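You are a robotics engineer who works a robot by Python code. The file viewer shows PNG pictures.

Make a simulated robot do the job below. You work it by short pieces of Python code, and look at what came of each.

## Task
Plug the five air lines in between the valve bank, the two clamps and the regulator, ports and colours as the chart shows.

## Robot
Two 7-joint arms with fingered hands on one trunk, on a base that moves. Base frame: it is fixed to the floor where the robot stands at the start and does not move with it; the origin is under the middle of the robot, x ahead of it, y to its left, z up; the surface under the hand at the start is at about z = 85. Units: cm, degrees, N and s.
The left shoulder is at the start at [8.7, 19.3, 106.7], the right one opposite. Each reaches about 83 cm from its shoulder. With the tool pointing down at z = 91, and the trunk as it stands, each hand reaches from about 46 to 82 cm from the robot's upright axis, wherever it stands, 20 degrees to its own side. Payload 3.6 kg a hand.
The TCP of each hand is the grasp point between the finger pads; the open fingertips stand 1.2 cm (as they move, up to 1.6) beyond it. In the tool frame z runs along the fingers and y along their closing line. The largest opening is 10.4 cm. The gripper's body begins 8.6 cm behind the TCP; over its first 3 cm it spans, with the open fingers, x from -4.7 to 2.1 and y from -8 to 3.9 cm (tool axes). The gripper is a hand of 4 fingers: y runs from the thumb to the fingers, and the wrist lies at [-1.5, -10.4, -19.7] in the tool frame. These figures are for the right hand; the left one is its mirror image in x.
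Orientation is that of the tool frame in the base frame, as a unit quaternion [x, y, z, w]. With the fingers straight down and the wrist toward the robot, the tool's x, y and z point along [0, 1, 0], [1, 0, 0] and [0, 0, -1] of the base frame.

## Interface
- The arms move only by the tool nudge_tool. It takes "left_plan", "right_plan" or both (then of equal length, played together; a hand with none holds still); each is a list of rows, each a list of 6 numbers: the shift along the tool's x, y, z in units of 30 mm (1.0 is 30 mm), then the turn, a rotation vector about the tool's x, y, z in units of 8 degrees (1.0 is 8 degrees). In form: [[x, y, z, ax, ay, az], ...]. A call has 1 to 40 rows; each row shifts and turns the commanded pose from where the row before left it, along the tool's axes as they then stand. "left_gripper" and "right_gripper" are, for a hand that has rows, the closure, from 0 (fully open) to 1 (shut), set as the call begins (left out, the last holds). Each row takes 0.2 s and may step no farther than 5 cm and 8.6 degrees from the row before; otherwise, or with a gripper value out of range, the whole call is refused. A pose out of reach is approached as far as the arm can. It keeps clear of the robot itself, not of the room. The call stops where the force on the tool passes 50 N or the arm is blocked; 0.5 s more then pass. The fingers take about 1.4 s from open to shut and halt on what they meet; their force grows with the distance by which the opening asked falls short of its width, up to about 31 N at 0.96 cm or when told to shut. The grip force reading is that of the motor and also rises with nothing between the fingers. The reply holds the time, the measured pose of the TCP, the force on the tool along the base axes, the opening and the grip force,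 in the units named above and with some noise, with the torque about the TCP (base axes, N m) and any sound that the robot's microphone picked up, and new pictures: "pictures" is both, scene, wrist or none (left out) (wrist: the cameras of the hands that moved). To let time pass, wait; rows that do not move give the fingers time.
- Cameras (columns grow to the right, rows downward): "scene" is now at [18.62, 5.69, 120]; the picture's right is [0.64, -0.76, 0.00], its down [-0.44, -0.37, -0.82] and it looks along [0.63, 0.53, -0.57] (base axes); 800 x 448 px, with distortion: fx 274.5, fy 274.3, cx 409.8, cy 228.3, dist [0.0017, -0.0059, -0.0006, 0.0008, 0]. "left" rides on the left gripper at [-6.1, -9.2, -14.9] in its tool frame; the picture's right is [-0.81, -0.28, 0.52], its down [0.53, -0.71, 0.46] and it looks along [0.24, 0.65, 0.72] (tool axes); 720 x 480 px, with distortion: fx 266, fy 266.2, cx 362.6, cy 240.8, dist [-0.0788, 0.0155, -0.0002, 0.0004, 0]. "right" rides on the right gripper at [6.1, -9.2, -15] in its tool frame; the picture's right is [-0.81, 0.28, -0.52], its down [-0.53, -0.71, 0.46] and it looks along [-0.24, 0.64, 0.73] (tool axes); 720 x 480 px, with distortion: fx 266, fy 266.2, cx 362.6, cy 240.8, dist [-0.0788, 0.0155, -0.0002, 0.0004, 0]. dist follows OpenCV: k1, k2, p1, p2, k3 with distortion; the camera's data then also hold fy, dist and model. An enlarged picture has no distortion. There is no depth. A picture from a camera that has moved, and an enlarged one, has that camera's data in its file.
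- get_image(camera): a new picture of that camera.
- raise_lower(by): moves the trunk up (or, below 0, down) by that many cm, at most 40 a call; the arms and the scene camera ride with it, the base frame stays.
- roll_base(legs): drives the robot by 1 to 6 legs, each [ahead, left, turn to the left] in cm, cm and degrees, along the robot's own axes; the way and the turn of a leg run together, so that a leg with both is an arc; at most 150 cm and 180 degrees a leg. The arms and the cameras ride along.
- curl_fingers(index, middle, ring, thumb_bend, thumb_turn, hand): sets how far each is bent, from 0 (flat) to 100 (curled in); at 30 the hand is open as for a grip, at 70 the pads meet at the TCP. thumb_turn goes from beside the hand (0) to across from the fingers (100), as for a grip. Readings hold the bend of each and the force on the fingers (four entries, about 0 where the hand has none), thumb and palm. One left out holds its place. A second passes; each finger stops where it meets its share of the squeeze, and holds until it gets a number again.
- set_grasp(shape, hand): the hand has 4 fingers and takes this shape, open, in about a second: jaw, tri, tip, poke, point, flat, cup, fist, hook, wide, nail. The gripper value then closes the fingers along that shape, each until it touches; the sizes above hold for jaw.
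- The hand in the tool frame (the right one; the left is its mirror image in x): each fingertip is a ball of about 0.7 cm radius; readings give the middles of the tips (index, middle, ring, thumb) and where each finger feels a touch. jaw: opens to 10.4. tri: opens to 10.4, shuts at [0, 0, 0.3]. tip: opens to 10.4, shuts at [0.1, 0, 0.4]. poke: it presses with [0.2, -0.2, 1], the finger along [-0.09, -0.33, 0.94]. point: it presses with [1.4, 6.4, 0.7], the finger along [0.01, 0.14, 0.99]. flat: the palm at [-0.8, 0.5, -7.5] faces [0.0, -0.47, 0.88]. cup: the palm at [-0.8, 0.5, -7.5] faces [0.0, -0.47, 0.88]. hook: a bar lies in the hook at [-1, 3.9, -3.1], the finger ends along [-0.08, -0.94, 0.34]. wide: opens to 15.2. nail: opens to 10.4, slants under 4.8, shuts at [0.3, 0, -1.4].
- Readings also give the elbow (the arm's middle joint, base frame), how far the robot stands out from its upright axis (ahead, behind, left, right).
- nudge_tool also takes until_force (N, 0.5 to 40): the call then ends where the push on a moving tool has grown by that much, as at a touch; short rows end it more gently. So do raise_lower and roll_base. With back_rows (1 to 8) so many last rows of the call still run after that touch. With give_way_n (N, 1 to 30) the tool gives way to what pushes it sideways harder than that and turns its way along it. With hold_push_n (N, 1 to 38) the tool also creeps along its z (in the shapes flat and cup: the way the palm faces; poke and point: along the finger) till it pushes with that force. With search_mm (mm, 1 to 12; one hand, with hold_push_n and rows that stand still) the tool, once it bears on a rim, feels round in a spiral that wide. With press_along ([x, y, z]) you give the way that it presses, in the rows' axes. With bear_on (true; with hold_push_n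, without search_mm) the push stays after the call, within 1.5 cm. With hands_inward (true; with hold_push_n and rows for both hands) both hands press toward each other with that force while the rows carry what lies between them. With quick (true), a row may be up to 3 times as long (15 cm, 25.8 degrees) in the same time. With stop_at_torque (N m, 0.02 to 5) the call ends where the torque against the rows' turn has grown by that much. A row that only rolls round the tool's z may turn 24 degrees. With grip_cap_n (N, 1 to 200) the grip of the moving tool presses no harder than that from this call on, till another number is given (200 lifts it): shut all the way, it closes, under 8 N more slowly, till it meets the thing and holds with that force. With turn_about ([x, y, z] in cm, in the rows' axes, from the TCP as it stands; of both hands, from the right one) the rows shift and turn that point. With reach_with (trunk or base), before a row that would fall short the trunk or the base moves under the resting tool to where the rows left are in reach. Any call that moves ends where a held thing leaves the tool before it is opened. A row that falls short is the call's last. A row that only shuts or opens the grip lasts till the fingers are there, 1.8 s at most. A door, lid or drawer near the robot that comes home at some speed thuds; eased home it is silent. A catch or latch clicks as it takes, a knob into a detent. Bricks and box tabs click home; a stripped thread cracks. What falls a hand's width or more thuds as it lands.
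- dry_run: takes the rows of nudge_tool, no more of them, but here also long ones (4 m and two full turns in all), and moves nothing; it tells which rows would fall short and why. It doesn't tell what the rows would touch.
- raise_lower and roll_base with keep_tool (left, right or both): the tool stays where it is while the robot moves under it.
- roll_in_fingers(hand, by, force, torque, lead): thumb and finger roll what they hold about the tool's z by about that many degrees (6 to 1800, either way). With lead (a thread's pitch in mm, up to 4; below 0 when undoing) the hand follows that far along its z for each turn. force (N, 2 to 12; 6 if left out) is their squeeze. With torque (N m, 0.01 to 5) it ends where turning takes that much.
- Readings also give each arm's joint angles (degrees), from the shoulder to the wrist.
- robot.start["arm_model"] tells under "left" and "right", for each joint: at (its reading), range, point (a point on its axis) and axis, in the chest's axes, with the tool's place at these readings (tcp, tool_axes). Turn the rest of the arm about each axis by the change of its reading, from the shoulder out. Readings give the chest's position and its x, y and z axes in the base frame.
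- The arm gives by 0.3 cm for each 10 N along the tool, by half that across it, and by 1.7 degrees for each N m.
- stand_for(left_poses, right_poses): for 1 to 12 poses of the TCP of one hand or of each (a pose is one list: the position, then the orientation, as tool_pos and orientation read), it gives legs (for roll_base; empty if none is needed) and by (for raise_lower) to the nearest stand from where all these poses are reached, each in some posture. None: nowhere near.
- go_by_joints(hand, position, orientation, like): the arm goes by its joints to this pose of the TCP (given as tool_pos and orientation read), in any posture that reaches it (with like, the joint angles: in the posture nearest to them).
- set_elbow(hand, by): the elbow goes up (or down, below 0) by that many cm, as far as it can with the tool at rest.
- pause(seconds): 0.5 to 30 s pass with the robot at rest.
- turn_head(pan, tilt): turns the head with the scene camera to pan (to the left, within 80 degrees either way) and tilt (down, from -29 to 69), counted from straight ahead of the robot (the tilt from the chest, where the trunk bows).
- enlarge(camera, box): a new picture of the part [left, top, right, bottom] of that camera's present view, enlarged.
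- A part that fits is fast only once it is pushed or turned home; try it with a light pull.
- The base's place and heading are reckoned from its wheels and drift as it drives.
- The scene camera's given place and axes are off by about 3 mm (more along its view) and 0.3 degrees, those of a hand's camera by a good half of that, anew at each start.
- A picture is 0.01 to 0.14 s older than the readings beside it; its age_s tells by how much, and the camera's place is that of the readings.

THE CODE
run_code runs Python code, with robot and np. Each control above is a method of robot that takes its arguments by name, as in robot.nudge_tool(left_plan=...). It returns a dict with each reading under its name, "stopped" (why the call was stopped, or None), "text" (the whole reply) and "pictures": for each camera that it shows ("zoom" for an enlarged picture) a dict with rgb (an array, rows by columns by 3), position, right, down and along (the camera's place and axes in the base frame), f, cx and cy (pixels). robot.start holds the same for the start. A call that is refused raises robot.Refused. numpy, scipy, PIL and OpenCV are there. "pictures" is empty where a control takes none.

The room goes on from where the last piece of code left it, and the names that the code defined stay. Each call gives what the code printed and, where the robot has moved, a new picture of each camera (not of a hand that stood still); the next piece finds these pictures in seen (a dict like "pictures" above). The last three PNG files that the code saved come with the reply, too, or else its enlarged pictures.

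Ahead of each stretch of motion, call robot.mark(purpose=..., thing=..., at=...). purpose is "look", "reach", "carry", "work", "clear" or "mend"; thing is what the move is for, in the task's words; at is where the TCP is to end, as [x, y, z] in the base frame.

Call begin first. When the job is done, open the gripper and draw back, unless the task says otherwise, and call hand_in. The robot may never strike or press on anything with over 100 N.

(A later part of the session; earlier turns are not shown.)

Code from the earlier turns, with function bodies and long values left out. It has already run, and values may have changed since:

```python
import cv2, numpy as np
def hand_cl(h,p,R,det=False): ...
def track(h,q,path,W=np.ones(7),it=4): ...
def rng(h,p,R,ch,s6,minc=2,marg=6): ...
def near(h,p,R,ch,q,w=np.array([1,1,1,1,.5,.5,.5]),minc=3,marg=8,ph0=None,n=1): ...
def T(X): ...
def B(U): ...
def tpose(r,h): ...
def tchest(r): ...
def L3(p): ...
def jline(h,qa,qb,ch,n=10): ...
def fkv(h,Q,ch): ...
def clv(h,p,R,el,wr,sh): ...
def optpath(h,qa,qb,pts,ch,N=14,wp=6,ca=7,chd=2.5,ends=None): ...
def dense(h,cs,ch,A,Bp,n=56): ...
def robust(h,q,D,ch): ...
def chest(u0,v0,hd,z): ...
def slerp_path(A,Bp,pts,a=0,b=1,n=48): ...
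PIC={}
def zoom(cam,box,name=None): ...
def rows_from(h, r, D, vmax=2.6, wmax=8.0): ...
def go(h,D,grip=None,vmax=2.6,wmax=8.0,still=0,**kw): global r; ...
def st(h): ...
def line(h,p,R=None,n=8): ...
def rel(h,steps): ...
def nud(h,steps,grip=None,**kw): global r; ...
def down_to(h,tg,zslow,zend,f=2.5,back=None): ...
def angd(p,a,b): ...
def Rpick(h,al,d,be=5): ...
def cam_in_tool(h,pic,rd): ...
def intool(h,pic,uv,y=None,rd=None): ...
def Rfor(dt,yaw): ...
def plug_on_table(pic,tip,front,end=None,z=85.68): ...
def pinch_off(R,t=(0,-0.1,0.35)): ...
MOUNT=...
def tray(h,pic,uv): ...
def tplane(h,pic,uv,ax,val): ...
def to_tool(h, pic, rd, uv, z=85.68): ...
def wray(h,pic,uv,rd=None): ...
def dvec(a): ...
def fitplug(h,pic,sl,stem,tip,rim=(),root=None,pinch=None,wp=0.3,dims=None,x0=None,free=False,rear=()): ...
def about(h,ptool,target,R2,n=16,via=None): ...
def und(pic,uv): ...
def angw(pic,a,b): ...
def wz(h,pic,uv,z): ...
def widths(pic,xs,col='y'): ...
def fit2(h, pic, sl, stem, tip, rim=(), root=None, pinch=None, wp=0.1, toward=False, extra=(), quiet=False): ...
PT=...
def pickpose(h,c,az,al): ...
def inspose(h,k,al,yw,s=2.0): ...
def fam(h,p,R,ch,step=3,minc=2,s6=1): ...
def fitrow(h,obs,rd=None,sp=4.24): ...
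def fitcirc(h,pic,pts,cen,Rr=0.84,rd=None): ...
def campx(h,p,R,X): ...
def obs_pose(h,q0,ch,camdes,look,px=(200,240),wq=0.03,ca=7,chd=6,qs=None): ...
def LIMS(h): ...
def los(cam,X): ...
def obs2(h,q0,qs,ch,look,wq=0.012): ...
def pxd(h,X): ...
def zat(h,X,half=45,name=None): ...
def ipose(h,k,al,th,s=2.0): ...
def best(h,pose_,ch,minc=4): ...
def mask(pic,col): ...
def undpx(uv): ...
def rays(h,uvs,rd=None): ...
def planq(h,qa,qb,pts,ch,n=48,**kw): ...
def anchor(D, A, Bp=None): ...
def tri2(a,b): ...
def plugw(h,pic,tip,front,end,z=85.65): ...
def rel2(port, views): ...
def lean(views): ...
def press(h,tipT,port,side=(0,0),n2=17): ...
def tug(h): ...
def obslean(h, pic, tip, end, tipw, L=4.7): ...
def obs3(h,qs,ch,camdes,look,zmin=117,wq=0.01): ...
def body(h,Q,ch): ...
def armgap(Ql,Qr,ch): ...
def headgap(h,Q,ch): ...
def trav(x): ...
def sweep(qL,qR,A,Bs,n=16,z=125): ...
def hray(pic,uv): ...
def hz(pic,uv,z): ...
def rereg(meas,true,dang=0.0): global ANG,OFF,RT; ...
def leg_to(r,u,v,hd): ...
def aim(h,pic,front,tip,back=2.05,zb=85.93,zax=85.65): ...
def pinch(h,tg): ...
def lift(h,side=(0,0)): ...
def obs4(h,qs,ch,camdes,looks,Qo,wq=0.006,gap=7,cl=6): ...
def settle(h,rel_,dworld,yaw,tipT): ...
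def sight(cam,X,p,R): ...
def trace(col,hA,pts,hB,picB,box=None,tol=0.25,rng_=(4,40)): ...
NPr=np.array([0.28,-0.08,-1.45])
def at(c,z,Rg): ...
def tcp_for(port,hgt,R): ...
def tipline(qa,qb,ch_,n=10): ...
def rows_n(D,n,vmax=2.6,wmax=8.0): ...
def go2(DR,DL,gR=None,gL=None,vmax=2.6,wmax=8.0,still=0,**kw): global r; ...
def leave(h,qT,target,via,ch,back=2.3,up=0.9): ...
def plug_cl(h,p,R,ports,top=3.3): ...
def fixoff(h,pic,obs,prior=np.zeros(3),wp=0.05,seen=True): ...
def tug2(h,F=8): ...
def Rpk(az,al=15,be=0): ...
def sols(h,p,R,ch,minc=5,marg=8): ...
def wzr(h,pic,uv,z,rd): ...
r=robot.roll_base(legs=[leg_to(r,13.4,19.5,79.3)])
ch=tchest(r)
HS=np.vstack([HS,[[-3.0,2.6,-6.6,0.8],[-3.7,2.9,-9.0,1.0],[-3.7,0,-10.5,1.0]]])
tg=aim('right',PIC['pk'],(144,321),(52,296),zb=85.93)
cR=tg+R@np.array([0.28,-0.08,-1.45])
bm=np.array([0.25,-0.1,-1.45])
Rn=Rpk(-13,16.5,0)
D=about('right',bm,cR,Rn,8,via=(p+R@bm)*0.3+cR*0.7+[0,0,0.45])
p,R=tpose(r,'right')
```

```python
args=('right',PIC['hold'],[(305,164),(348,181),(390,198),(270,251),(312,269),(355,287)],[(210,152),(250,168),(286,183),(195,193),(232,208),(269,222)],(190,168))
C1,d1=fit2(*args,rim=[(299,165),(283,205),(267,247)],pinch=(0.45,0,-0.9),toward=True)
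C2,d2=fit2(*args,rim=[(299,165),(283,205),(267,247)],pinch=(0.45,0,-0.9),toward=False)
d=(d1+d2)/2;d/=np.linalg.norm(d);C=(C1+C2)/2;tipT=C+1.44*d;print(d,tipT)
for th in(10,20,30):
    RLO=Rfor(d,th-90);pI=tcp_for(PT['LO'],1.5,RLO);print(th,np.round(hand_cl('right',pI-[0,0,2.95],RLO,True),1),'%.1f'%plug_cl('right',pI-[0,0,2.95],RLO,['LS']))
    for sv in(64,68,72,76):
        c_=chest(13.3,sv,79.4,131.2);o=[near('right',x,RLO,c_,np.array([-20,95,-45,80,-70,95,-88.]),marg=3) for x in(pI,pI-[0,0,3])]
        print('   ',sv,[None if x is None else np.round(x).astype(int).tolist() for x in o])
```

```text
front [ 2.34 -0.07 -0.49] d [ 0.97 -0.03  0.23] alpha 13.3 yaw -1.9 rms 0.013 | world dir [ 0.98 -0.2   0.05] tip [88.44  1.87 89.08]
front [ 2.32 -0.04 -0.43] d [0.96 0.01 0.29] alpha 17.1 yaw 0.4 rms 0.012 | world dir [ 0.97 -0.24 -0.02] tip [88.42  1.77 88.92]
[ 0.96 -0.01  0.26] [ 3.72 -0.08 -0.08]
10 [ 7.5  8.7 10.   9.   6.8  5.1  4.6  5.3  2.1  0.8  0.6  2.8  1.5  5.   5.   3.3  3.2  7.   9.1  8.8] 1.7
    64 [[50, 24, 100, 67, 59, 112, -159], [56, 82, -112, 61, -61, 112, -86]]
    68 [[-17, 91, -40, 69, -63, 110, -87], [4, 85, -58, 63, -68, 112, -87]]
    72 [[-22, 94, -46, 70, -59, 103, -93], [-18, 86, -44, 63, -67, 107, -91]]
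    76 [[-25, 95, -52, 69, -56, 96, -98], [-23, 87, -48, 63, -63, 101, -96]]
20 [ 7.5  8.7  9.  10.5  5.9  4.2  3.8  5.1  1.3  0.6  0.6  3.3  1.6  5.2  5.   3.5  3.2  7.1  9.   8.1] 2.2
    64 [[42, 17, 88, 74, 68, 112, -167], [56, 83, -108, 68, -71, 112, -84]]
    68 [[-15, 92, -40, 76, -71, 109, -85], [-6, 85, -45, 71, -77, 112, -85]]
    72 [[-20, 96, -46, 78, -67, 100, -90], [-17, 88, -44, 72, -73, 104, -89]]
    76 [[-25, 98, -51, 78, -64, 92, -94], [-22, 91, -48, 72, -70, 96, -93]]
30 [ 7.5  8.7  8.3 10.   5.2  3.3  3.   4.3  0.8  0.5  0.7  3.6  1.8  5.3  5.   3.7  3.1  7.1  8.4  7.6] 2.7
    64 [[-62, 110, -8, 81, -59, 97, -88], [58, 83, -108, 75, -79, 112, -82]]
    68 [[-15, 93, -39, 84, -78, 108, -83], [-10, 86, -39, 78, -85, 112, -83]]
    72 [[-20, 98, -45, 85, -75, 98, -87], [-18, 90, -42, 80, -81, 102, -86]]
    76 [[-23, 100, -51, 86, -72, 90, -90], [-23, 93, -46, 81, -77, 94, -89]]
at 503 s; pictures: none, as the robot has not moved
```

```python
p,R=tpose(r,'right');qR=np.array(r['right_joint angles']);ch=tchest(r)
Rt_=Rpk(-8,8,0);pT=np.array([79.5,8,100.5]);D=slerp_path(R,Rt_,[p,[83.5,5.5,94],pT],n=24);robust('right',qR,D,ch);print([round(hand_cl('right',*x),1) for x in D[::3]])
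go('right',D,vmax=2.4)
if np.linalg.norm(r['right_contact_force'])<3:
    r=robot.roll_base(legs=[leg_to(r,13.4,46,79.3)]);st('right');print(r['right_touch'],r['robot x, y, heading'])
```

```text
end [-14 123 -62  93 -60  47 -25] [ 61.  17. 144.] min arm 9.6 hand 1.6 maxerr [0. 0.]
  end [-19 124 -62  93 -56  45 -27] [ 61.  18. 144.] min arm 9.6 hand 1.6 maxerr [0. 0.]
  end [ -3 120 -65  93 -69  54 -21] [ 61.  14. 144.] min arm 9.6 hand 1.6 maxerr [0. 0.]
[np.float64(1.5), np.float64(1.7), np.float64(1.9), np.float64(2.2), np.float64(2.4), np.float64(2.9), np.float64(3.5), np.float64(4.4), np.float64(5.5)]
t 505.2 stop None | p [ 79.4    7.98 100.71] F [ 0.5  0.4 -0.8] open 0.46 ff 20.2 [18.7, 0.0, 0.0, 0.0, 17.7, 0.1]
   idx [ 0.34  0.98 -1.13] thb [ 0.17 -1.22 -1.54] q [-14 123 -63  93 -60  47 -25] elb [ 61.  17. 144.]
t 507.7 stop None | p [ 79.08  36.05 100.61] F [ 0.4 -0.5  0. ] open 0.46 ff 20.0 [19.1, 0.0, 0.0, 0.0, 17.7, 0.1]
   idx [ 0.34  0.98 -1.13] thb [ 0.29 -1.19 -1.58] q [-14 123 -63  93 -60  47 -25] elb [ 61.  45. 144.]
[[0.1, 0.46, -0.96], None, None, [0.35, -0.76, -1.1]] [6.5, 48.3, 89.6]
at 508 s; pictures: scene, right, left
```

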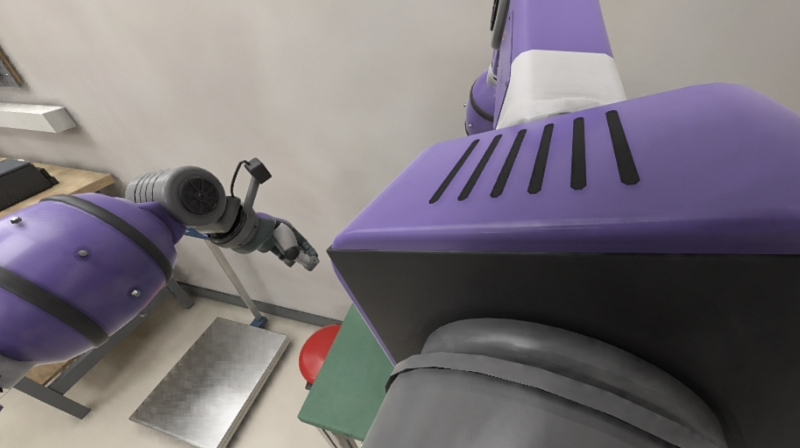

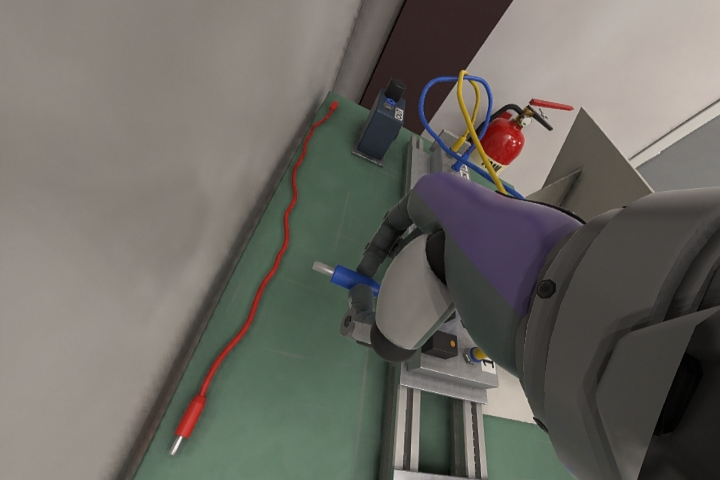

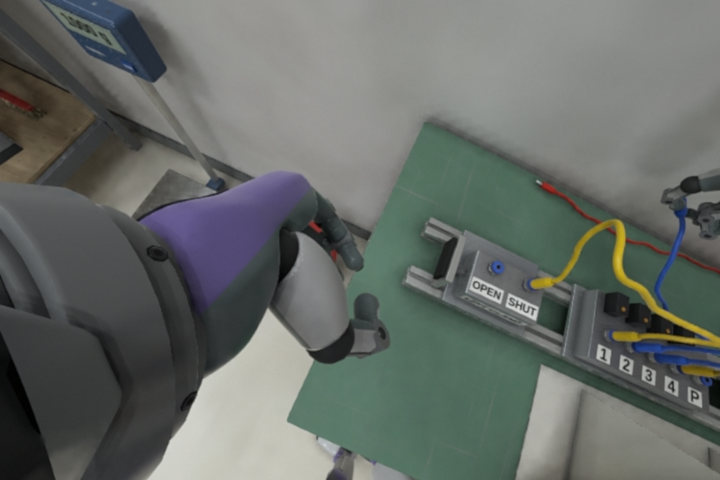

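```python
zoom('left',[590,280,720,410],'lv');zoom('right',[400,50,560,210],'rv')
```

```text
at 508 s; pictures: 646_zoom.png, 647_zoom.png
```

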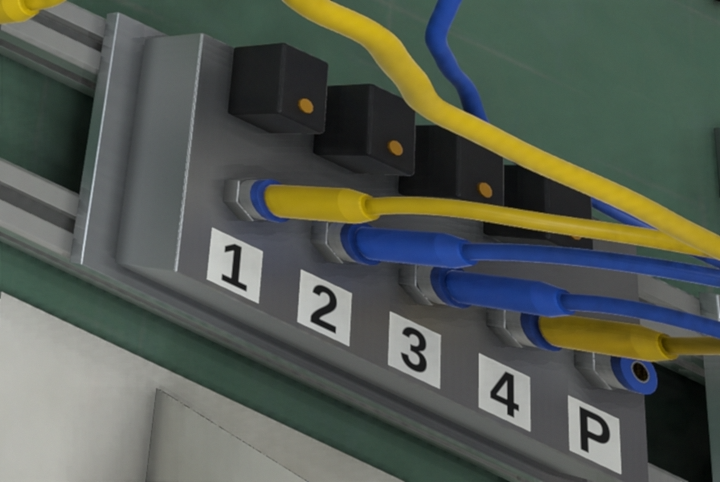

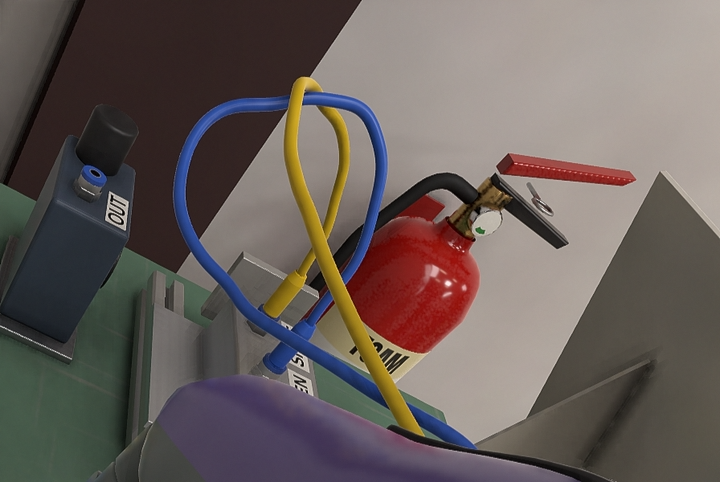

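```python
r=robot.roll_base(legs=[leg_to(r,13.4,71,79.3)],until_force=5);st('right');print(r['right_touch'],r['robot x, y, heading']);ch=tchest(r);print(ch[0])
zoom('right',[340,200,560,420],'rv')
```

```text
t 510.9 stop stopped in leg 1: the robot was blocked (the scanner: something stands in the base's way); the commanded pose is now the measured one | p [ 79.13  40.08 100.37] F [ 0.3  0.  -0.6] open 0.46 ff 20.4 [20.0, 0.1, 0.0, 0.0, 18.4, 0.0]
   idx [ 0.34  0.98 -1.13] thb [ 0.29 -1.19 -1.58] q [-14 123 -63  93 -60  47 -25] elb [ 61.  49. 144.]
[[0.19, 0.37, -0.99], None, None, [0.28, -0.74, -1.23]] [5.67, 52.62, 89.6]
[ 13.08  49.11 131.29]
at 511 s; pictures: scene, right, left, 649_zoom.png
```

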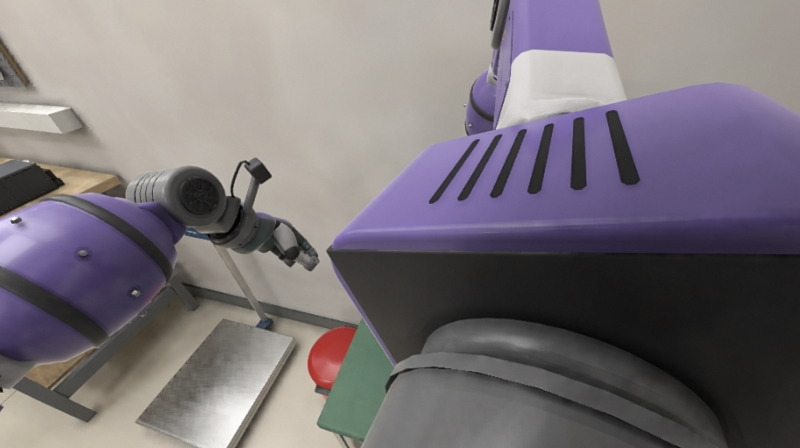

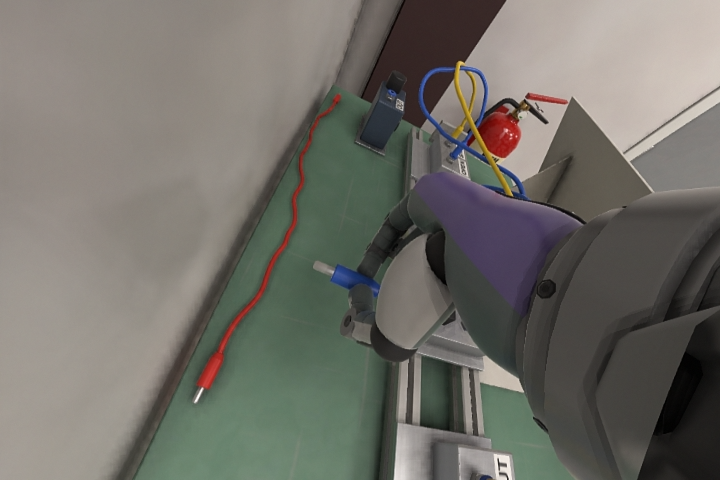

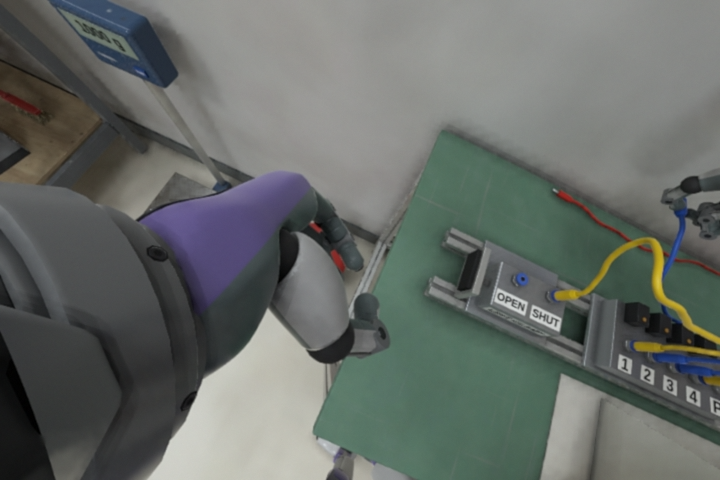

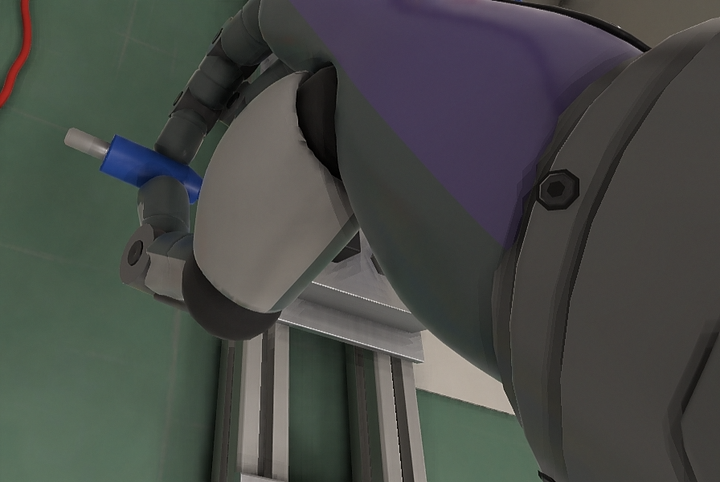

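```python
zoom('left',[230,330,450,480],'floor')
print(r['stands out'],T(np.r_[r['robot x, y, heading'][:2],0]))
for cz in(131.3,122,114):
  c_=chest(13.3,50.7,79.5,cz)
  for th in(30,45,60,75,90,105,120,135,150):
    RLO=Rfor(d,th-90);pI=tcp_for(PT['LO'],-1.4,RLO);hc=hand_cl('right',pI,RLO)
    print(cz,th,'%.1f %.1f'%(hc,plug_cl('right',pI,RLO,['LS'])),[(s6,int(x[0]),None if x[1] is None else np.round(x[1]).astype(int).tolist()) for s6 in(1,-1) for x in[rng('right',pI,RLO,c_,s6,minc=3)]])
```

```text
[44.6, 26.0, 26.0, 71.6] [13.2  50.36  0.  ]
131.3 30 0.6 2.7 [(1, 50, [75, 18, 123, 55, 26, 100, -133, 49, 71, 118]), (-1, 30, [70, 15, 114, 55, -145, -103, 42, 48, 71, 116])]
131.3 45 0.5 3.5 [(1, 82, [69, 4, 108, 67, 35, 91, -145, 42, 73, 115]), (-1, 55, [63, 3, 99, 67, -136, -95, 30, 41, 72, 113])]
131.3 60 0.5 4.4 [(1, 82, [70, -6, 108, 78, 32, 76, -148, 37, 75, 116]), (-1, 66, [55, -8, 87, 78, -128, -86, 20, 35, 71, 110])]
131.3 75 0.5 4.6 [(1, 46, [80, -11, 123, 89, 11, 56, -136, 34, 77, 120]), (-1, 84, [38, -14, 66, 89, -112, -85, 9, 30, 65, 105])]
131.3 90 0.5 4.9 [(1, 15, [87, -13, 135, 100, -16, 41, -115, 33, 78, 123]), (-1, 355, [17, -11, 42, 100, -93, -90, 1, 30, 56, 101])]
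131.3 105 0.5 4.8 [(1, 0, None), (-1, 355, [5, -12, 33, 110, -85, -83, -3, 28, 50, 100])]
131.3 120 0.8 4.4 [(1, 0, None), (-1, 354, [-9, -8, 24, 118, -76, -79, -3, 28, 42, 100])]
131.3 135 0.7 3.7 [(1, 0, None), (-1, 354, [-21, -6, 21, 125, -70, -68, -2, 28, 36, 102])]
131.3 150 0.7 2.7 [(1, 0, None), (-1, 22, [-30, -9, 24, 129, -65, -49, -2, 26, 32, 105])]
122 30 0.6 2.7 [(1, 76, [105, 12, 117, 84, 18, 86, -145, 48, 80, 115]), (-1, 43, [85, 7, 96, 84, -140, -97, 16, 45, 78, 106])]
122 45 0.5 3.5 [(1, 63, [108, 4, 120, 93, 11, 72, -143, 44, 82, 117]), (-1, 61, [81, -3, 90, 93, -136, -87, 9, 39, 78, 104])]
122 60 0.5 4.4 [(1, 56, [111, -4, 123, 103, 5, 57, -140, 39, 83, 118]), (-1, 104, [80, -13, 90, 103, -135, -72, 6, 34, 79, 104])]
122 75 0.5 4.6 [(1, 34, [115, -10, 129, 113, -9, 42, -129, 36, 84, 120]), (-1, 95, [123, -2, 138, 113, 152, -46, 68, 40, 83, 124])]
122 90 0.5 4.9 [(1, 19, [-33, 127, -3, 123, -95, 103, -71, 61, 65, 129]), (-1, 19, [-33, 127, -3, 123, 85, -103, 109, 61, 65, 129])]
122 105 0.5 4.8 [(1, 7, [-36, 129, -3, 133, -107, 105, -66, 61, 66, 129]), (-1, 7, [-36, 129, -3, 133, 73, -105, 114, 61, 66, 129])]
122 120 0.8 4.4 [(1, 0, None), (-1, 0, None)]
122 135 0.7 3.7 [(1, 0, None), (-1, 0, None)]
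122 150 0.7 2.7 [(1, 0, None), (-1, 0, None)]
114 30 0.6 2.7 [(1, 84, [134, 16, 120, 95, -4, 81, -137, 50, 81, 118]), (-1, 118, [105, 7, 96, 95, -153, -88, 12, 46, 83, 105])]
114 45 0.5 3.5 [(1, 71, [136, 8, 123, 104, -11, 68, -134, 46, 83, 120]), (-1, 106, [106, -3, 96, 104, -153, -73, 9, 40, 84, 105])]
114 60 0.5 4.4 [(1, 61, [135, -2, 123, 114, -13, 54, -135, 41, 85, 119]), (-1, 96, [105, -13, 96, 114, -151, -59, 5, 35, 85, 105])]
114 75 0.5 4.6 [(1, 40, [139, -7, 129, 125, -30, 41, -120, 37, 85, 121]), (-1, 27, [146, -1, 135, 125, 138, -47, 71, 40, 83, 125])]
114 90 0.5 4.9 [(1, 21, [143, -11, 135, 135, -58, 34, -94, 35, 84, 123]), (-1, 21, [143, -11, 135, 135, 122, -34, 86, 35, 84, 123])]
114 105 0.5 4.8 [(1, 0, None), (-1, 0, None)]
114 120 0.8 4.4 [(1, 0, None), (-1, 0, None)]
114 135 0.7 3.7 [(1, 0, None), (-1, 0, None)]
114 150 0.7 2.7 [(1, 0, None), (-1, 0, None)]
at 511 s; pictures: 651_zoom.png
```

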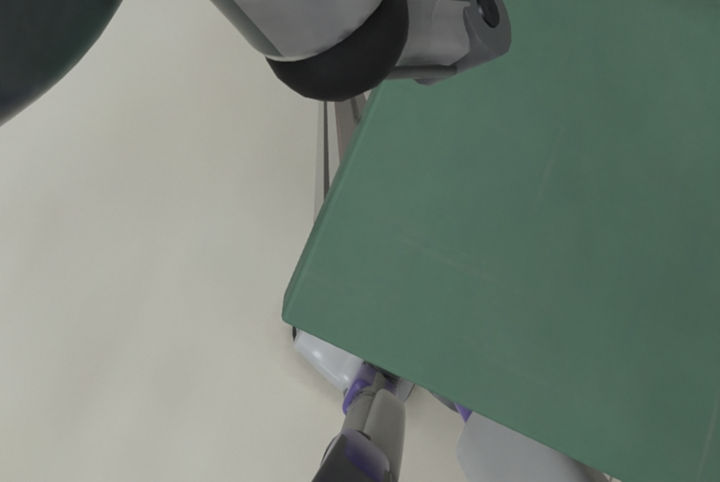

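```python
print(wz('left',PIC['floor'],(283,322),85))
for (bu,bv) in((7.5,60),(6.5,68),(6.5,74),(8.5,80),(11.5,86)):
  for cz in(131.3,125):
    c_=chest(bu,bv,79.5,cz);out=[]
    for th in(20,35,50,65,80):
        RLO=Rfor(d,th-90);pI=tcp_for(PT['LO'],-1.4,RLO);S=sols('right',pI,RLO,c_,minc=3,marg=6);P_=S[S[:,5]>0]
        out.append('%d:%d'%(th,len(P_))+(str(np.round(P_[np.abs(P_[:,0]+20).argmin()]).astype(int).tolist()) if len(P_) else ''))
    print(bu,bv,cz,' '.join(out))
```

```text
[32.02 73.2  85.  ]
7.5 60 131.3 20:0 35:0 50:0 65:0 80:0
7.5 60 125 20:5[-49, 108, -8, 63, -55, 107, -100] 35:6[-38, 108, -12, 76, -69, 104, -95] 50:5[-32, 110, -16, 89, -80, 100, -90] 65:4[-18, 103, -20, 101, -100, 108, -86] 80:2[-17, 105, -24, 112, -111, 107, -82]
6.5 68 131.3 20:0 35:0 50:1[42, 85, -92, 76, -102, 109, -94] 65:8[18, 87, -68, 90, -115, 109, -91] 80:16[-17, 89, -36, 101, -127, 109, -88]
6.5 68 125 20:5[-22, 98, -32, 63, -67, 106, -103] 35:12[-23, 106, -36, 78, -71, 95, -99] 50:14[-17, 109, -40, 92, -84, 90, -92] 65:13[-20, 114, -40, 104, -95, 84, -84] 80:12[-24, 117, -40, 116, -109, 82, -74]
6.5 74 131.3 20:11[17, 80, -76, 44, -80, 109, -108] 35:20[-20, 83, -32, 64, -96, 108, -100] 50:28[-19, 90, -40, 80, -101, 100, -94] 65:22[-19, 93, -44, 93, -111, 96, -87] 80:23[-20, 95, -48, 104, -124, 96, -81]
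6.5 74 125 20:16[-19, 99, -48, 63, -62, 96, -109] 35:13[-24, 107, -48, 79, -68, 83, -103] 50:14[-17, 110, -52, 93, -84, 78, -93] 65:14[-19, 114, -52, 106, -99, 75, -82] 80:14[-22, 115, -52, 117, -116, 75, -69]
8.5 80 131.3 20:29[-20, 83, -48, 53, -77, 100, -106] 35:26[-20, 91, -52, 71, -83, 91, -98] 50:22[-18, 95, -56, 86, -95, 86, -89] 65:22[-20, 97, -56, 98, -110, 84, -80] 80:22[-20, 97, -60, 108, -126, 87, -72]
8.5 80 125 20:17[-22, 100, -60, 67, -55, 83, -113] 35:15[-22, 107, -60, 84, -67, 72, -103] 50:14[-22, 111, -60, 97, -84, 65, -90] 65:15[-22, 113, -60, 109, -104, 65, -74] 80:16[-19, 112, -64, 119, -125, 72, -61]
11.5 86 131.3 20:30[-19, 87, -68, 61, -64, 85, -107] 35:24[-18, 93, -68, 78, -79, 77, -96] 50:22[-18, 96, -68, 91, -95, 74, -84] 65:23[-20, 97, -68, 103, -113, 76, -72] 80:23[-19, 95, -72, 111, -131, 82, -62]
11.5 86 125 20:19[-21, 99, -72, 72, -51, 71, -115] 35:16[-19, 105, -72, 88, -68, 61, -101] 50:16[-18, 108, -72, 101, -91, 57, -84] 65:17[-19, 109, -72, 112, -114, 60, -65] 80:19[-22, 107, -72, 121, -135, 69, -50]
at 511 s; pictures: none, as the robot has not moved
```

```python
p,R=tpose(r,'right');qR=np.array(r['right_joint angles'])
path=[(p,R,chest(13.2+(5.5-13.2)*f,50.4+(58-50.4)*f,79.5,131.3)) for f in np.linspace(0,1,9)]
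print(np.round(track('right',qR,path),1)[::2])
for (bu,bv) in((7,78),(7.5,80),(8.5,82)):
  c_=chest(bu,bv,79.5,131.3)
  for th in(20,25):
    RLO=Rfor(d,th-90);print(bu,bv,th,[np.round(near('right',tcp_for(PT['LO'],hh,RLO),RLO,c_,np.array([-20,90,-48,60,-75,95,-105.]),marg=3)).astype(int).tolist() for hh in(1.5,-1.5)])
zoom('scene',[280,370,400,448],'leg')
```

```text
[[-14.8 122.5 -61.9  93.  -60.7  46.9 -24.6  60.7  49.1 144.    0.    0. ]
 [-13.  120.  -64.9  87.7 -59.2  47.4 -29.6  59.2  49.8 143.1   0.    0. ]
 [-11.1 117.3 -67.8  81.9 -57.5  48.1 -34.9  57.7  50.7 142.    0.    0. ]
 [ -9.2 114.2 -70.6  75.3 -55.5  49.2 -40.4  56.2  51.5 140.6   0.    0. ]
 [ -7.2 110.8 -73.3  67.8 -53.2  50.7 -46.2  54.7  52.4 139.    0.    0. ]]
7 78 20 [[-19, 88, -48, 54, -75, 103, -107], [-12, 80, -46, 46, -85, 107, -109]]
7 78 25 [[-21, 90, -48, 61, -76, 99, -105], [-15, 83, -46, 53, -85, 103, -106]]
7.5 80 20 [[-22, 89, -51, 56, -71, 99, -108], [-17, 81, -48, 48, -80, 103, -109]]
7.5 80 25 [[-24, 92, -51, 62, -73, 95, -106], [-19, 84, -48, 55, -81, 99, -106]]
8.5 82 20 [[-26, 91, -54, 59, -67, 93, -109], [-22, 83, -50, 51, -75, 98, -108]]
8.5 82 25 [[-25, 93, -56, 65, -69, 89, -106], [-23, 86, -51, 58, -76, 93, -105]]
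at 511 s; pictures: 652_zoom.png
```

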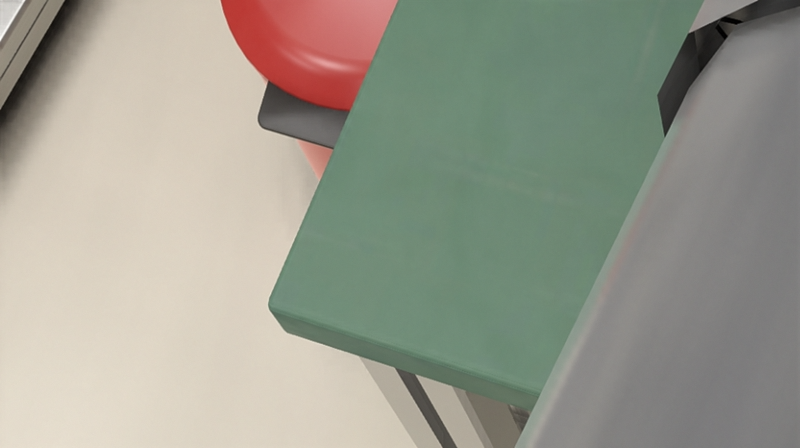

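```python
r=robot.roll_base(legs=[leg_to(r,5.8,58.5,79.5)],keep_tool='right');st('right');print(T(np.r_[r['robot x, y, heading'][:2],0]))
if r['stopped'] is None:
    r=robot.roll_base(legs=[leg_to(r,7.2,80.5,79.5)],until_force=5);st('right');print(T(np.r_[r['robot x, y, heading'][:2],0]),r['robot x, y, heading'],r['right_touch'])
```

```text
t 514.0 stop None | p [ 79.02  40.06 100.54] F [ 0.8 -0.5  1.1] open 0.46 ff 19.9 [20.1, 0.0, 0.0, 0.0, 18.7, 0.0]
   idx [ 0.34  0.98 -1.13] thb [ 0.29 -1.19 -1.58] q [ -6 112 -75  69 -53  50 -46] elb [ 55.  53. 139.]
[ 5.78 58.55  0.  ]
t 518.9 stop stopped in leg 1: the robot was blocked (the scanner: something stands in the base's way); the commanded pose is now the measured one | p [ 79.77  49.66 100.5 ] F [ 0.7 -0.1 -0.5] open 0.46 ff 20.5 [20.6, 0.1, 0.0, 0.1, 19.1, 0.1]
   idx [ 0.34  0.98 -1.13] thb [ 0.29 -1.19 -1.58] q [ -6 112 -75  69 -53  50 -46] elb [ 56.  63. 140.]
[ 6.65 67.86  0.  ] [-3.82, 68.72, 90.0] [[0.09, 0.38, -1.04], None, None, [0.27, -0.82, -1.18]]
at 519 s; pictures: scene, right, left
```

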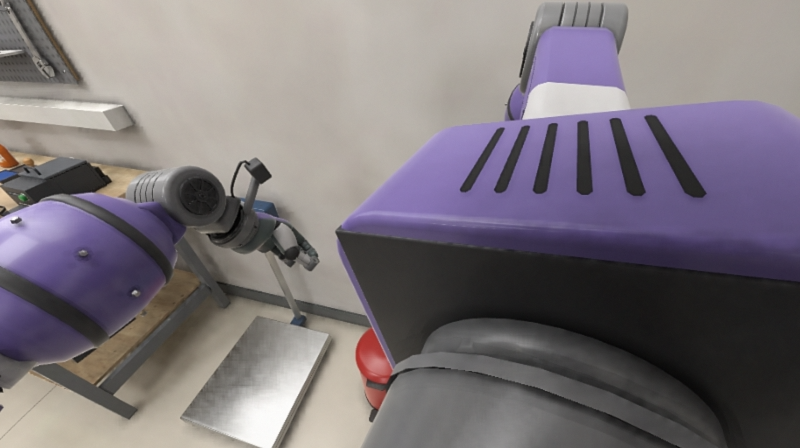

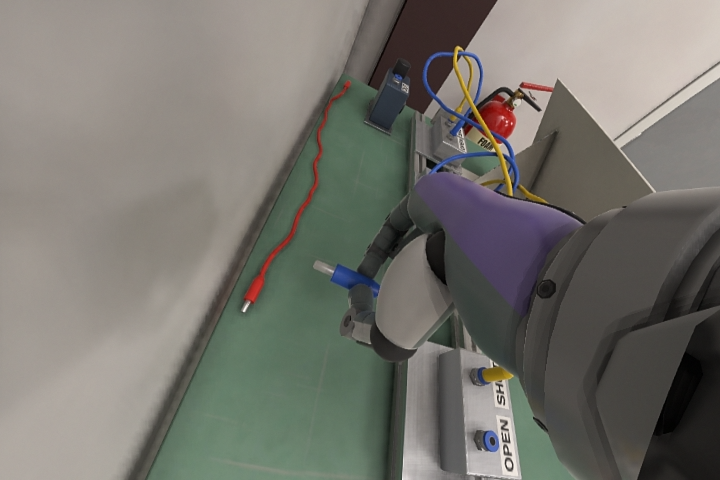

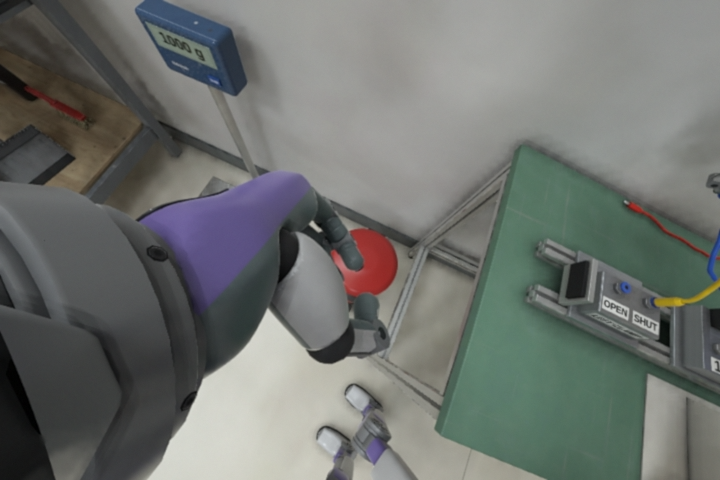

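```python
zoom('left',[290,310,500,470],'floor');print(r['text'][-900:])
```

```text
03, 0.02, 0.01]
right_opening: 0.46
right_finger_force: 20.5
right_shape: nail
right_bend: [75.0, 100.0, 100.0, 50.0, 100.0]
right_finger forces: [20.6, 0.1, 0.0, 0.1, 19.1, 0.1]
right_fingertips: [[0.34, 0.98, -1.13], [-0.82, -0.21, -5.77], [-2.53, -0.35, -6.53], [0.29, -1.19, -1.58]]
right_touch: [[0.09, 0.38, -1.04], -, -, [0.27, -0.82, -1.18]]
right_joint angles: [-6.0, 111.5, -75.3, 69.0, -52.6, 49.7, -46.5]
right_elbow: [45.29, 71.99, 139.53]
trunk travel left (down, up): [-53.3, 0.4]
robot x, y, heading: [-3.82, 68.72, 90.0]
stands out: [44.6, 26.0, 26.0, 80.4]
chest position: [-4.01, 67.56, 131.28]
chest axes: [[0.0072, 0.9909, -0.1347], [-1.0, 0.0073, 0.0], [0.001, 0.1347, 0.9909]]
head pan, tilt: [-65.0, 40.0]
stops so far: 3, the hardest at 53 N
stopped in leg 1: the robot was blocked (the scanner: something stands in the base's way); the commanded pose is now the measured one
at 519 s; pictures: 656_zoom.png
```

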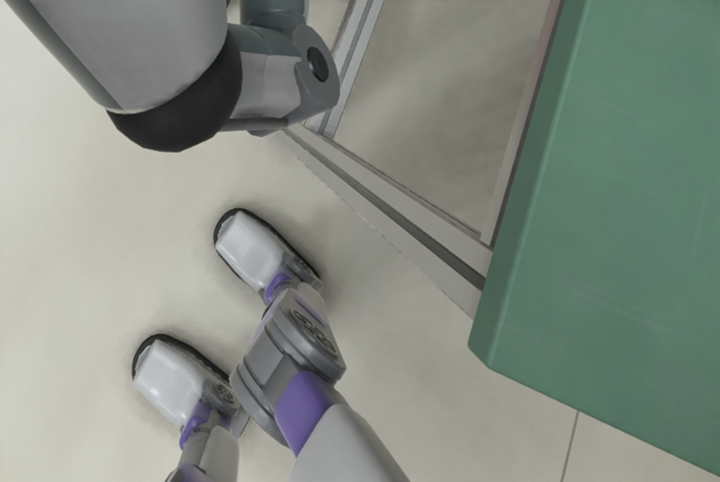

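```python
for nm,uv,z in(('table corner',(489,367),85),('leg front edge top',(473,320),81.5),('leg mid',(484,275),81.5),('leg foot',(282,140),0),('toe R',(228,212),0),('toe L',(143,340),0)): print(nm,np.round(wz('left',PIC['floor'],uv,z),1))
# vertical edge: two rays must share u,v
o,w1=wray('left',PIC['floor'],(473,320));o,w2=wray('left',PIC['floor'],(300,160));print(o,w1/w1[2],w2/w2[2])
zoom('right',[450,350,540,470],'lo');print([np.round(pxd('right',PT[k])) for k in('LS','LO')])
```

```text
table corner [32.1 73.9 85. ]
leg front edge top [33.2 73.6 81.5]
leg mid [35.5 73.7 81.5]
leg foot [33.5 71.   0. ]
toe R [20.6 74.6  0. ]
toe L [ 0.5 78.9  0. ]
[ 39.33  96.23 126.56] [0.14 0.5  1.  ] [0.06 0.23 1.  ]
[array([482., 369.]), array([486., 432.])]
at 519 s; pictures: 657_zoom.png
```

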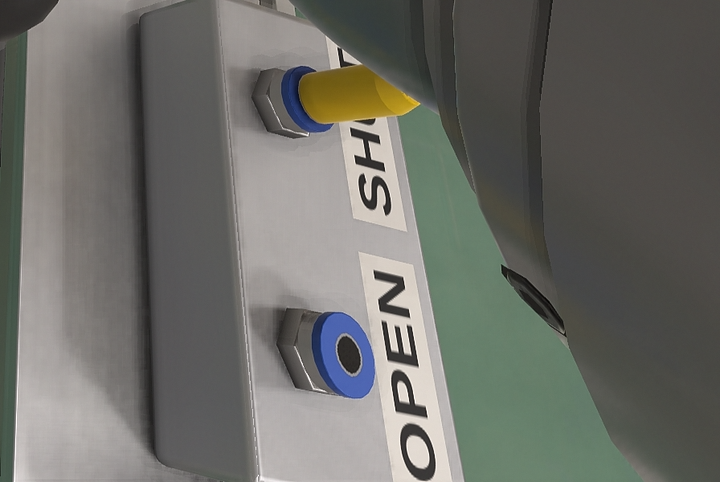

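```python
X=wz('right',PIC['lo'],(349,354),94.0);print(X,X-PT['LO'])
l1=leg_to(r,4.9,71.5,79.5);l2=leg_to(r,6.6,81,79.5);l2=[l2[0]-l1[0],l2[1]-l1[1],0.0];print(l1,l2)
r=robot.roll_base(legs=[l1,l2],until_force=5);st('right');print(T(np.r_[r['robot x, y, heading'][:2],0]),r['robot x, y, heading'],r['right_touch'])
zat('right',(PT['LO']+PT['LS'])/2,60,'lo')
```

```text
[62.47 56.2  94.  ] [-0.48  0.6   0.  ]
[3.2673442995175956, 2.3732226570782964, -0.5] [9.650921278236337, 0.017594551831966676, 0.0]
t 522.8 stop None | p [ 79.64  62.62 100.51] F [ 0.8 -0.3  0.6] open 0.47 ff 20.5 [20.5, 0.1, 0.1, 0.0, 18.5, 0.0]
   idx [ 0.34  0.98 -1.13] thb [ 0.35 -1.3  -1.47] q [ -6 112 -75  69 -53  50 -46] elb [ 56.  76. 139.]
[ 6.49 81.33  0.  ] [-6.32, 81.95, 89.3] [[0.09, 0.4, -0.89], None, None, [0.31, -0.82, -1.18]]
at 523 s; pictures: scene, right, left, 659_zoom.png
```

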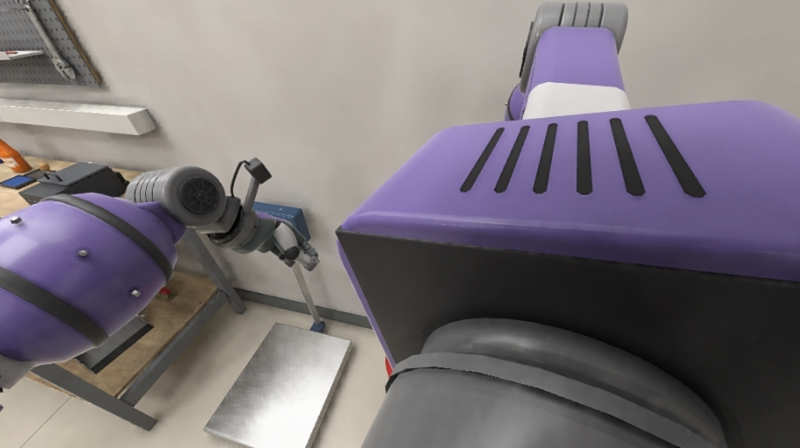

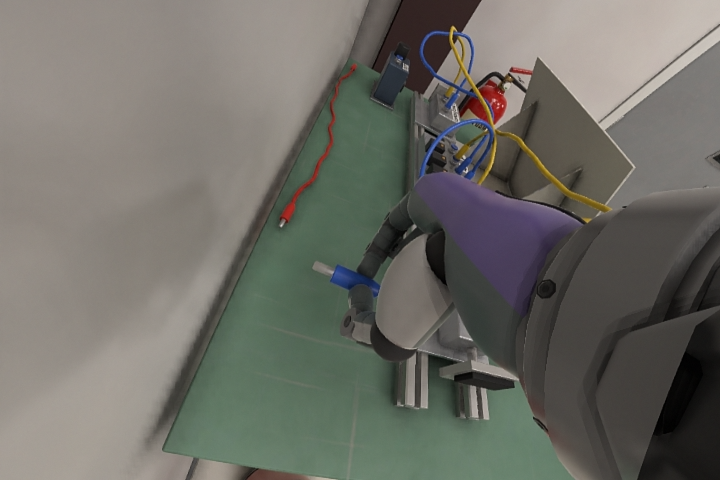

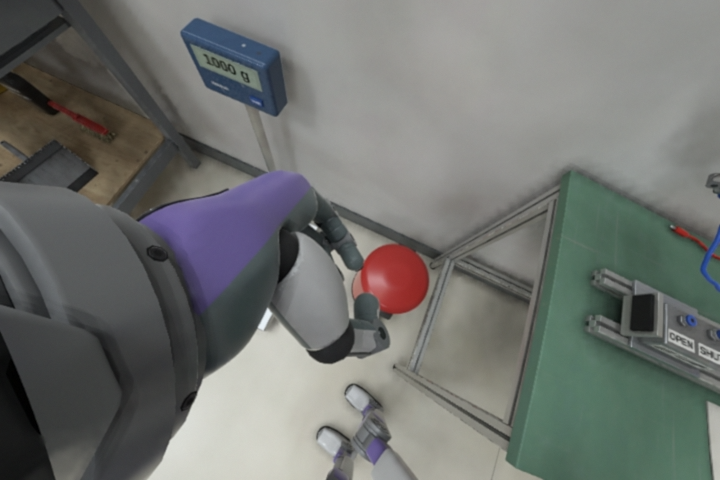

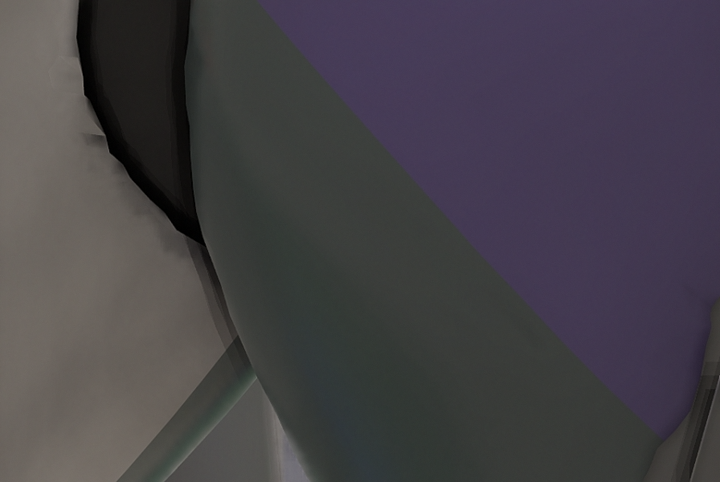

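```python
rereg([62.55,56.15,94],[62.95,55.6,94]);ch=tchest(r)
o,W=rays('right',[(281,225),(163,449)]);print([np.round(o+w*(z-o[2])/w[2],1) for w,z in zip(W,(85.65,85))])
qR=np.array(r['right_joint angles']);qL=np.array(r['left_joint angles']);p,R=tpose(r,'right')
RLO=Rfor(d,24-90);pI=tcp_for(PT['LO'],1.8,RLO);qI=near('right',pI,RLO,ch,np.array([-15,90,-55,62,-75,95,-106.]));print(np.round(qI))
DR,Q=planq('right',qR,qI,[p,[73,60.5,102],[65,57.5,102],pI],ch);DR=anchor(DR,(p,R),(pI,RLO));robust('right',qR,DR+[(pI-[0,0,3.3],RLO)],ch)
for i in range(0,49,6): print(np.round(Q[i]),'tip',np.round(DR[i][0]+DR[i][1]@tipT,1),'cam',np.round(DR[i][0]+DR[i][1]@HS[0,:3]),'wr',np.round(DR[i][0]+DR[i][1]@HS[3,:3]),'%.1f'%hand_cl('right',*DR[i]))
for cd in([38,90,115],[40,88,112]):
    c_,qO=obs4('left',np.array([83,-15,-103,89,-107,53,-79.]),ch,np.array(cd,float),[PT['LO']+[0,0,3],PT['LS']],Q[::6])
    pO,RO_,*_=fkv('left',qO[None],ch);pO,RO_=pO[0],RO_[0];print(sight(pO+RO_@MOUNT['left'][0],PT['LO'],pI,RLO),sight(pO+RO_@MOUNT['left'][0],PT['LO']+[0,0,1.8],pI,RLO))
```

```text
[array([88.1, 48.2, 85.6]), array([89.6, 73.9, 85. ])]
[ -18.   91.  -57.   59.  -73.   95. -108.]
  end [ -11   83  -58   51  -80   99 -109] [ 56.  72. 125.] min arm 10.9 hand 0.5 maxerr [0. 0.]
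  end [  -7   83  -62   51  -79   98 -109] [ 56.  72. 125.] min arm 11.0 hand 0.5 maxerr [0. 0.]
  end [ -35   78  -20   51  -94  105 -109] [ 55.  69. 124.] min arm 10.5 hand 0.5 maxerr [0. 0.]
[ -6. 112. -75.  69. -53.  50. -46.] tip [ 83.7  61.6 101.1] cam [ 85.  72. 117.] wr [ 77.  73. 120.] 5.0
[ -7. 112. -73.  69. -54.  58. -55.] tip [ 81.3  61.5 101.1] cam [ 85.  73. 116.] wr [ 77.  74. 120.] 5.4
[ -9. 111. -71.  69. -57.  65. -63.] tip [ 78.7  61.2 101. ] cam [ 84.  74. 114.] wr [ 77.  75. 119.] 6.2
[-10. 109. -68.  68. -59.  72. -71.] tip [ 76.1  60.7 100.6] cam [ 83.  74. 112.] wr [ 77.  75. 118.] 7.2
[-12. 107. -66.  67. -61.  78. -78.] tip [73.2 60.  99.9] cam [ 82.  74. 109.] wr [ 77.  75. 116.] 8.5
[-13. 104. -64.  66. -63.  84. -86.] tip [70.2 59.1 99.3] cam [ 80.  74. 106.] wr [ 77.  75. 114.] 7.0
[-15. 101. -62.  64. -66.  90. -94.] tip [67.5 58.  98.9] cam [ 78.  73. 104.] wr [ 76.  75. 112.] 6.3
[ -16.   96.  -60.   62.  -69.   93. -101.] tip [65.1 56.8 97.8] cam [ 76.  72. 101.] wr [ 76.  74. 109.] 5.3
[ -18.   91.  -57.   59.  -73.   95. -108.] tip [63.  55.6 95.8] cam [73. 71. 97.] wr [ 75.  72. 106.] 3.6
[ 108.  -15. -123.  106.  -80.   14.  -69.] cost 4.2 tcp [ 34.  87. 102.] cam [ 32.  96. 118.] el [  4. 112. 135.] [array([599., 284.]), array([588., 303.])]
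(np.float64(3.335323571319411), np.int64(10)) (np.float64(2.0550168915617353), np.int64(19))
[ 101.  -13. -126.  106. -154.  -13.    6.] cost 8.4 tcp [ 33.  82. 106.] cam [ 30.  96. 117.] el [  3. 112. 131.] [array([473., 218.]), array([463., 234.])]
(np.float64(3.5255731229490572), np.int64(19)) (np.float64(2.2201994244908625), np.int64(19))
at 523 s; pictures: none, as the robot has not moved
```

```python
qO=np.array([80,-15,-103,88,-106,51,-79.]);pO,RO_,*_=fkv('left',qO[None],ch);pO,RO_=pO[0],RO_[0];print(pO,campx('left',pO,RO_,PT['LO']),sight(pO+RO_@MOUNT['left'][0],PT['LO'],pI,RLO))
pl_,Rl_=tpose(r,'left');DL,QL=planq('left',qL,qO,[pl_,(pl_+pO)/2,pO],ch);DL=anchor(DL,(pl_,Rl_));robust('left',qL,DL,ch);print(armgap(QL,Q,ch).min())
robot.mark(purpose='carry',thing='second blue air line, right end to the left clamp OPEN port',at=L3(pI))
go2(DR,DL,vmax=2.0,wmax=7,still=1);print(r['right_touch'])
zat('left',PT['LO']+[0,0,2.5],45,'o3');zoom('right',[255,205,405,305],'p3')
```

```text
[40.49 90.87 98.51] (array([689.89, 338.27]), np.float64(51.917446785642355)) (np.float64(3.050824490670319), np.int64(10))
  end [  78  -15 -101   88 -108   53  -80] [  4. 110. 120.] min arm 36.1 hand 12.0 maxerr [0. 0.]
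  end [  82  -15 -105   88 -104   49  -78] [  4. 110. 122.] min arm 36.1 hand 12.0 maxerr [0. 0.]
  end [  80  -15 -103   88 -106   51  -79] [  4. 110. 122.] min arm 36.2 hand 12.0 maxerr [0. 0.]
15.1444114859973
t 526.2 stop None | p [62.12 55.24 99.46] F [-0.6  0.7  0.5] open 0.51 ff 19.7 [20.5, 0.1, 0.0, 0.0, 19.4, 0.0]
   idx [ 0.38  0.82 -1.36] thb [ 0.35 -1.3  -1.47] q [ -14   91  -61   58  -73   95 -109] elb [ 57.  73. 128.]
t 526.2 stop None | p [40.5  90.84 98.51] F [-0.3  0.2 -0.8] open 2.08 ff 0.1 [0.0, 0.0, 0.0, 0.0, 0.0, 0.1]
   idx [-0.32  1.72 -1.41] thb [-0.21 -1.81 -1.54] q [  68  -13  -93   88 -115   63  -84] elb [  3. 108. 116.]
[[0.26, 0.38, -0.89], None, None, [0.25, -0.81, -1.31]]
at 526 s; pictures: scene, right, left, 662_zoom.png, 663_zoom.png
```

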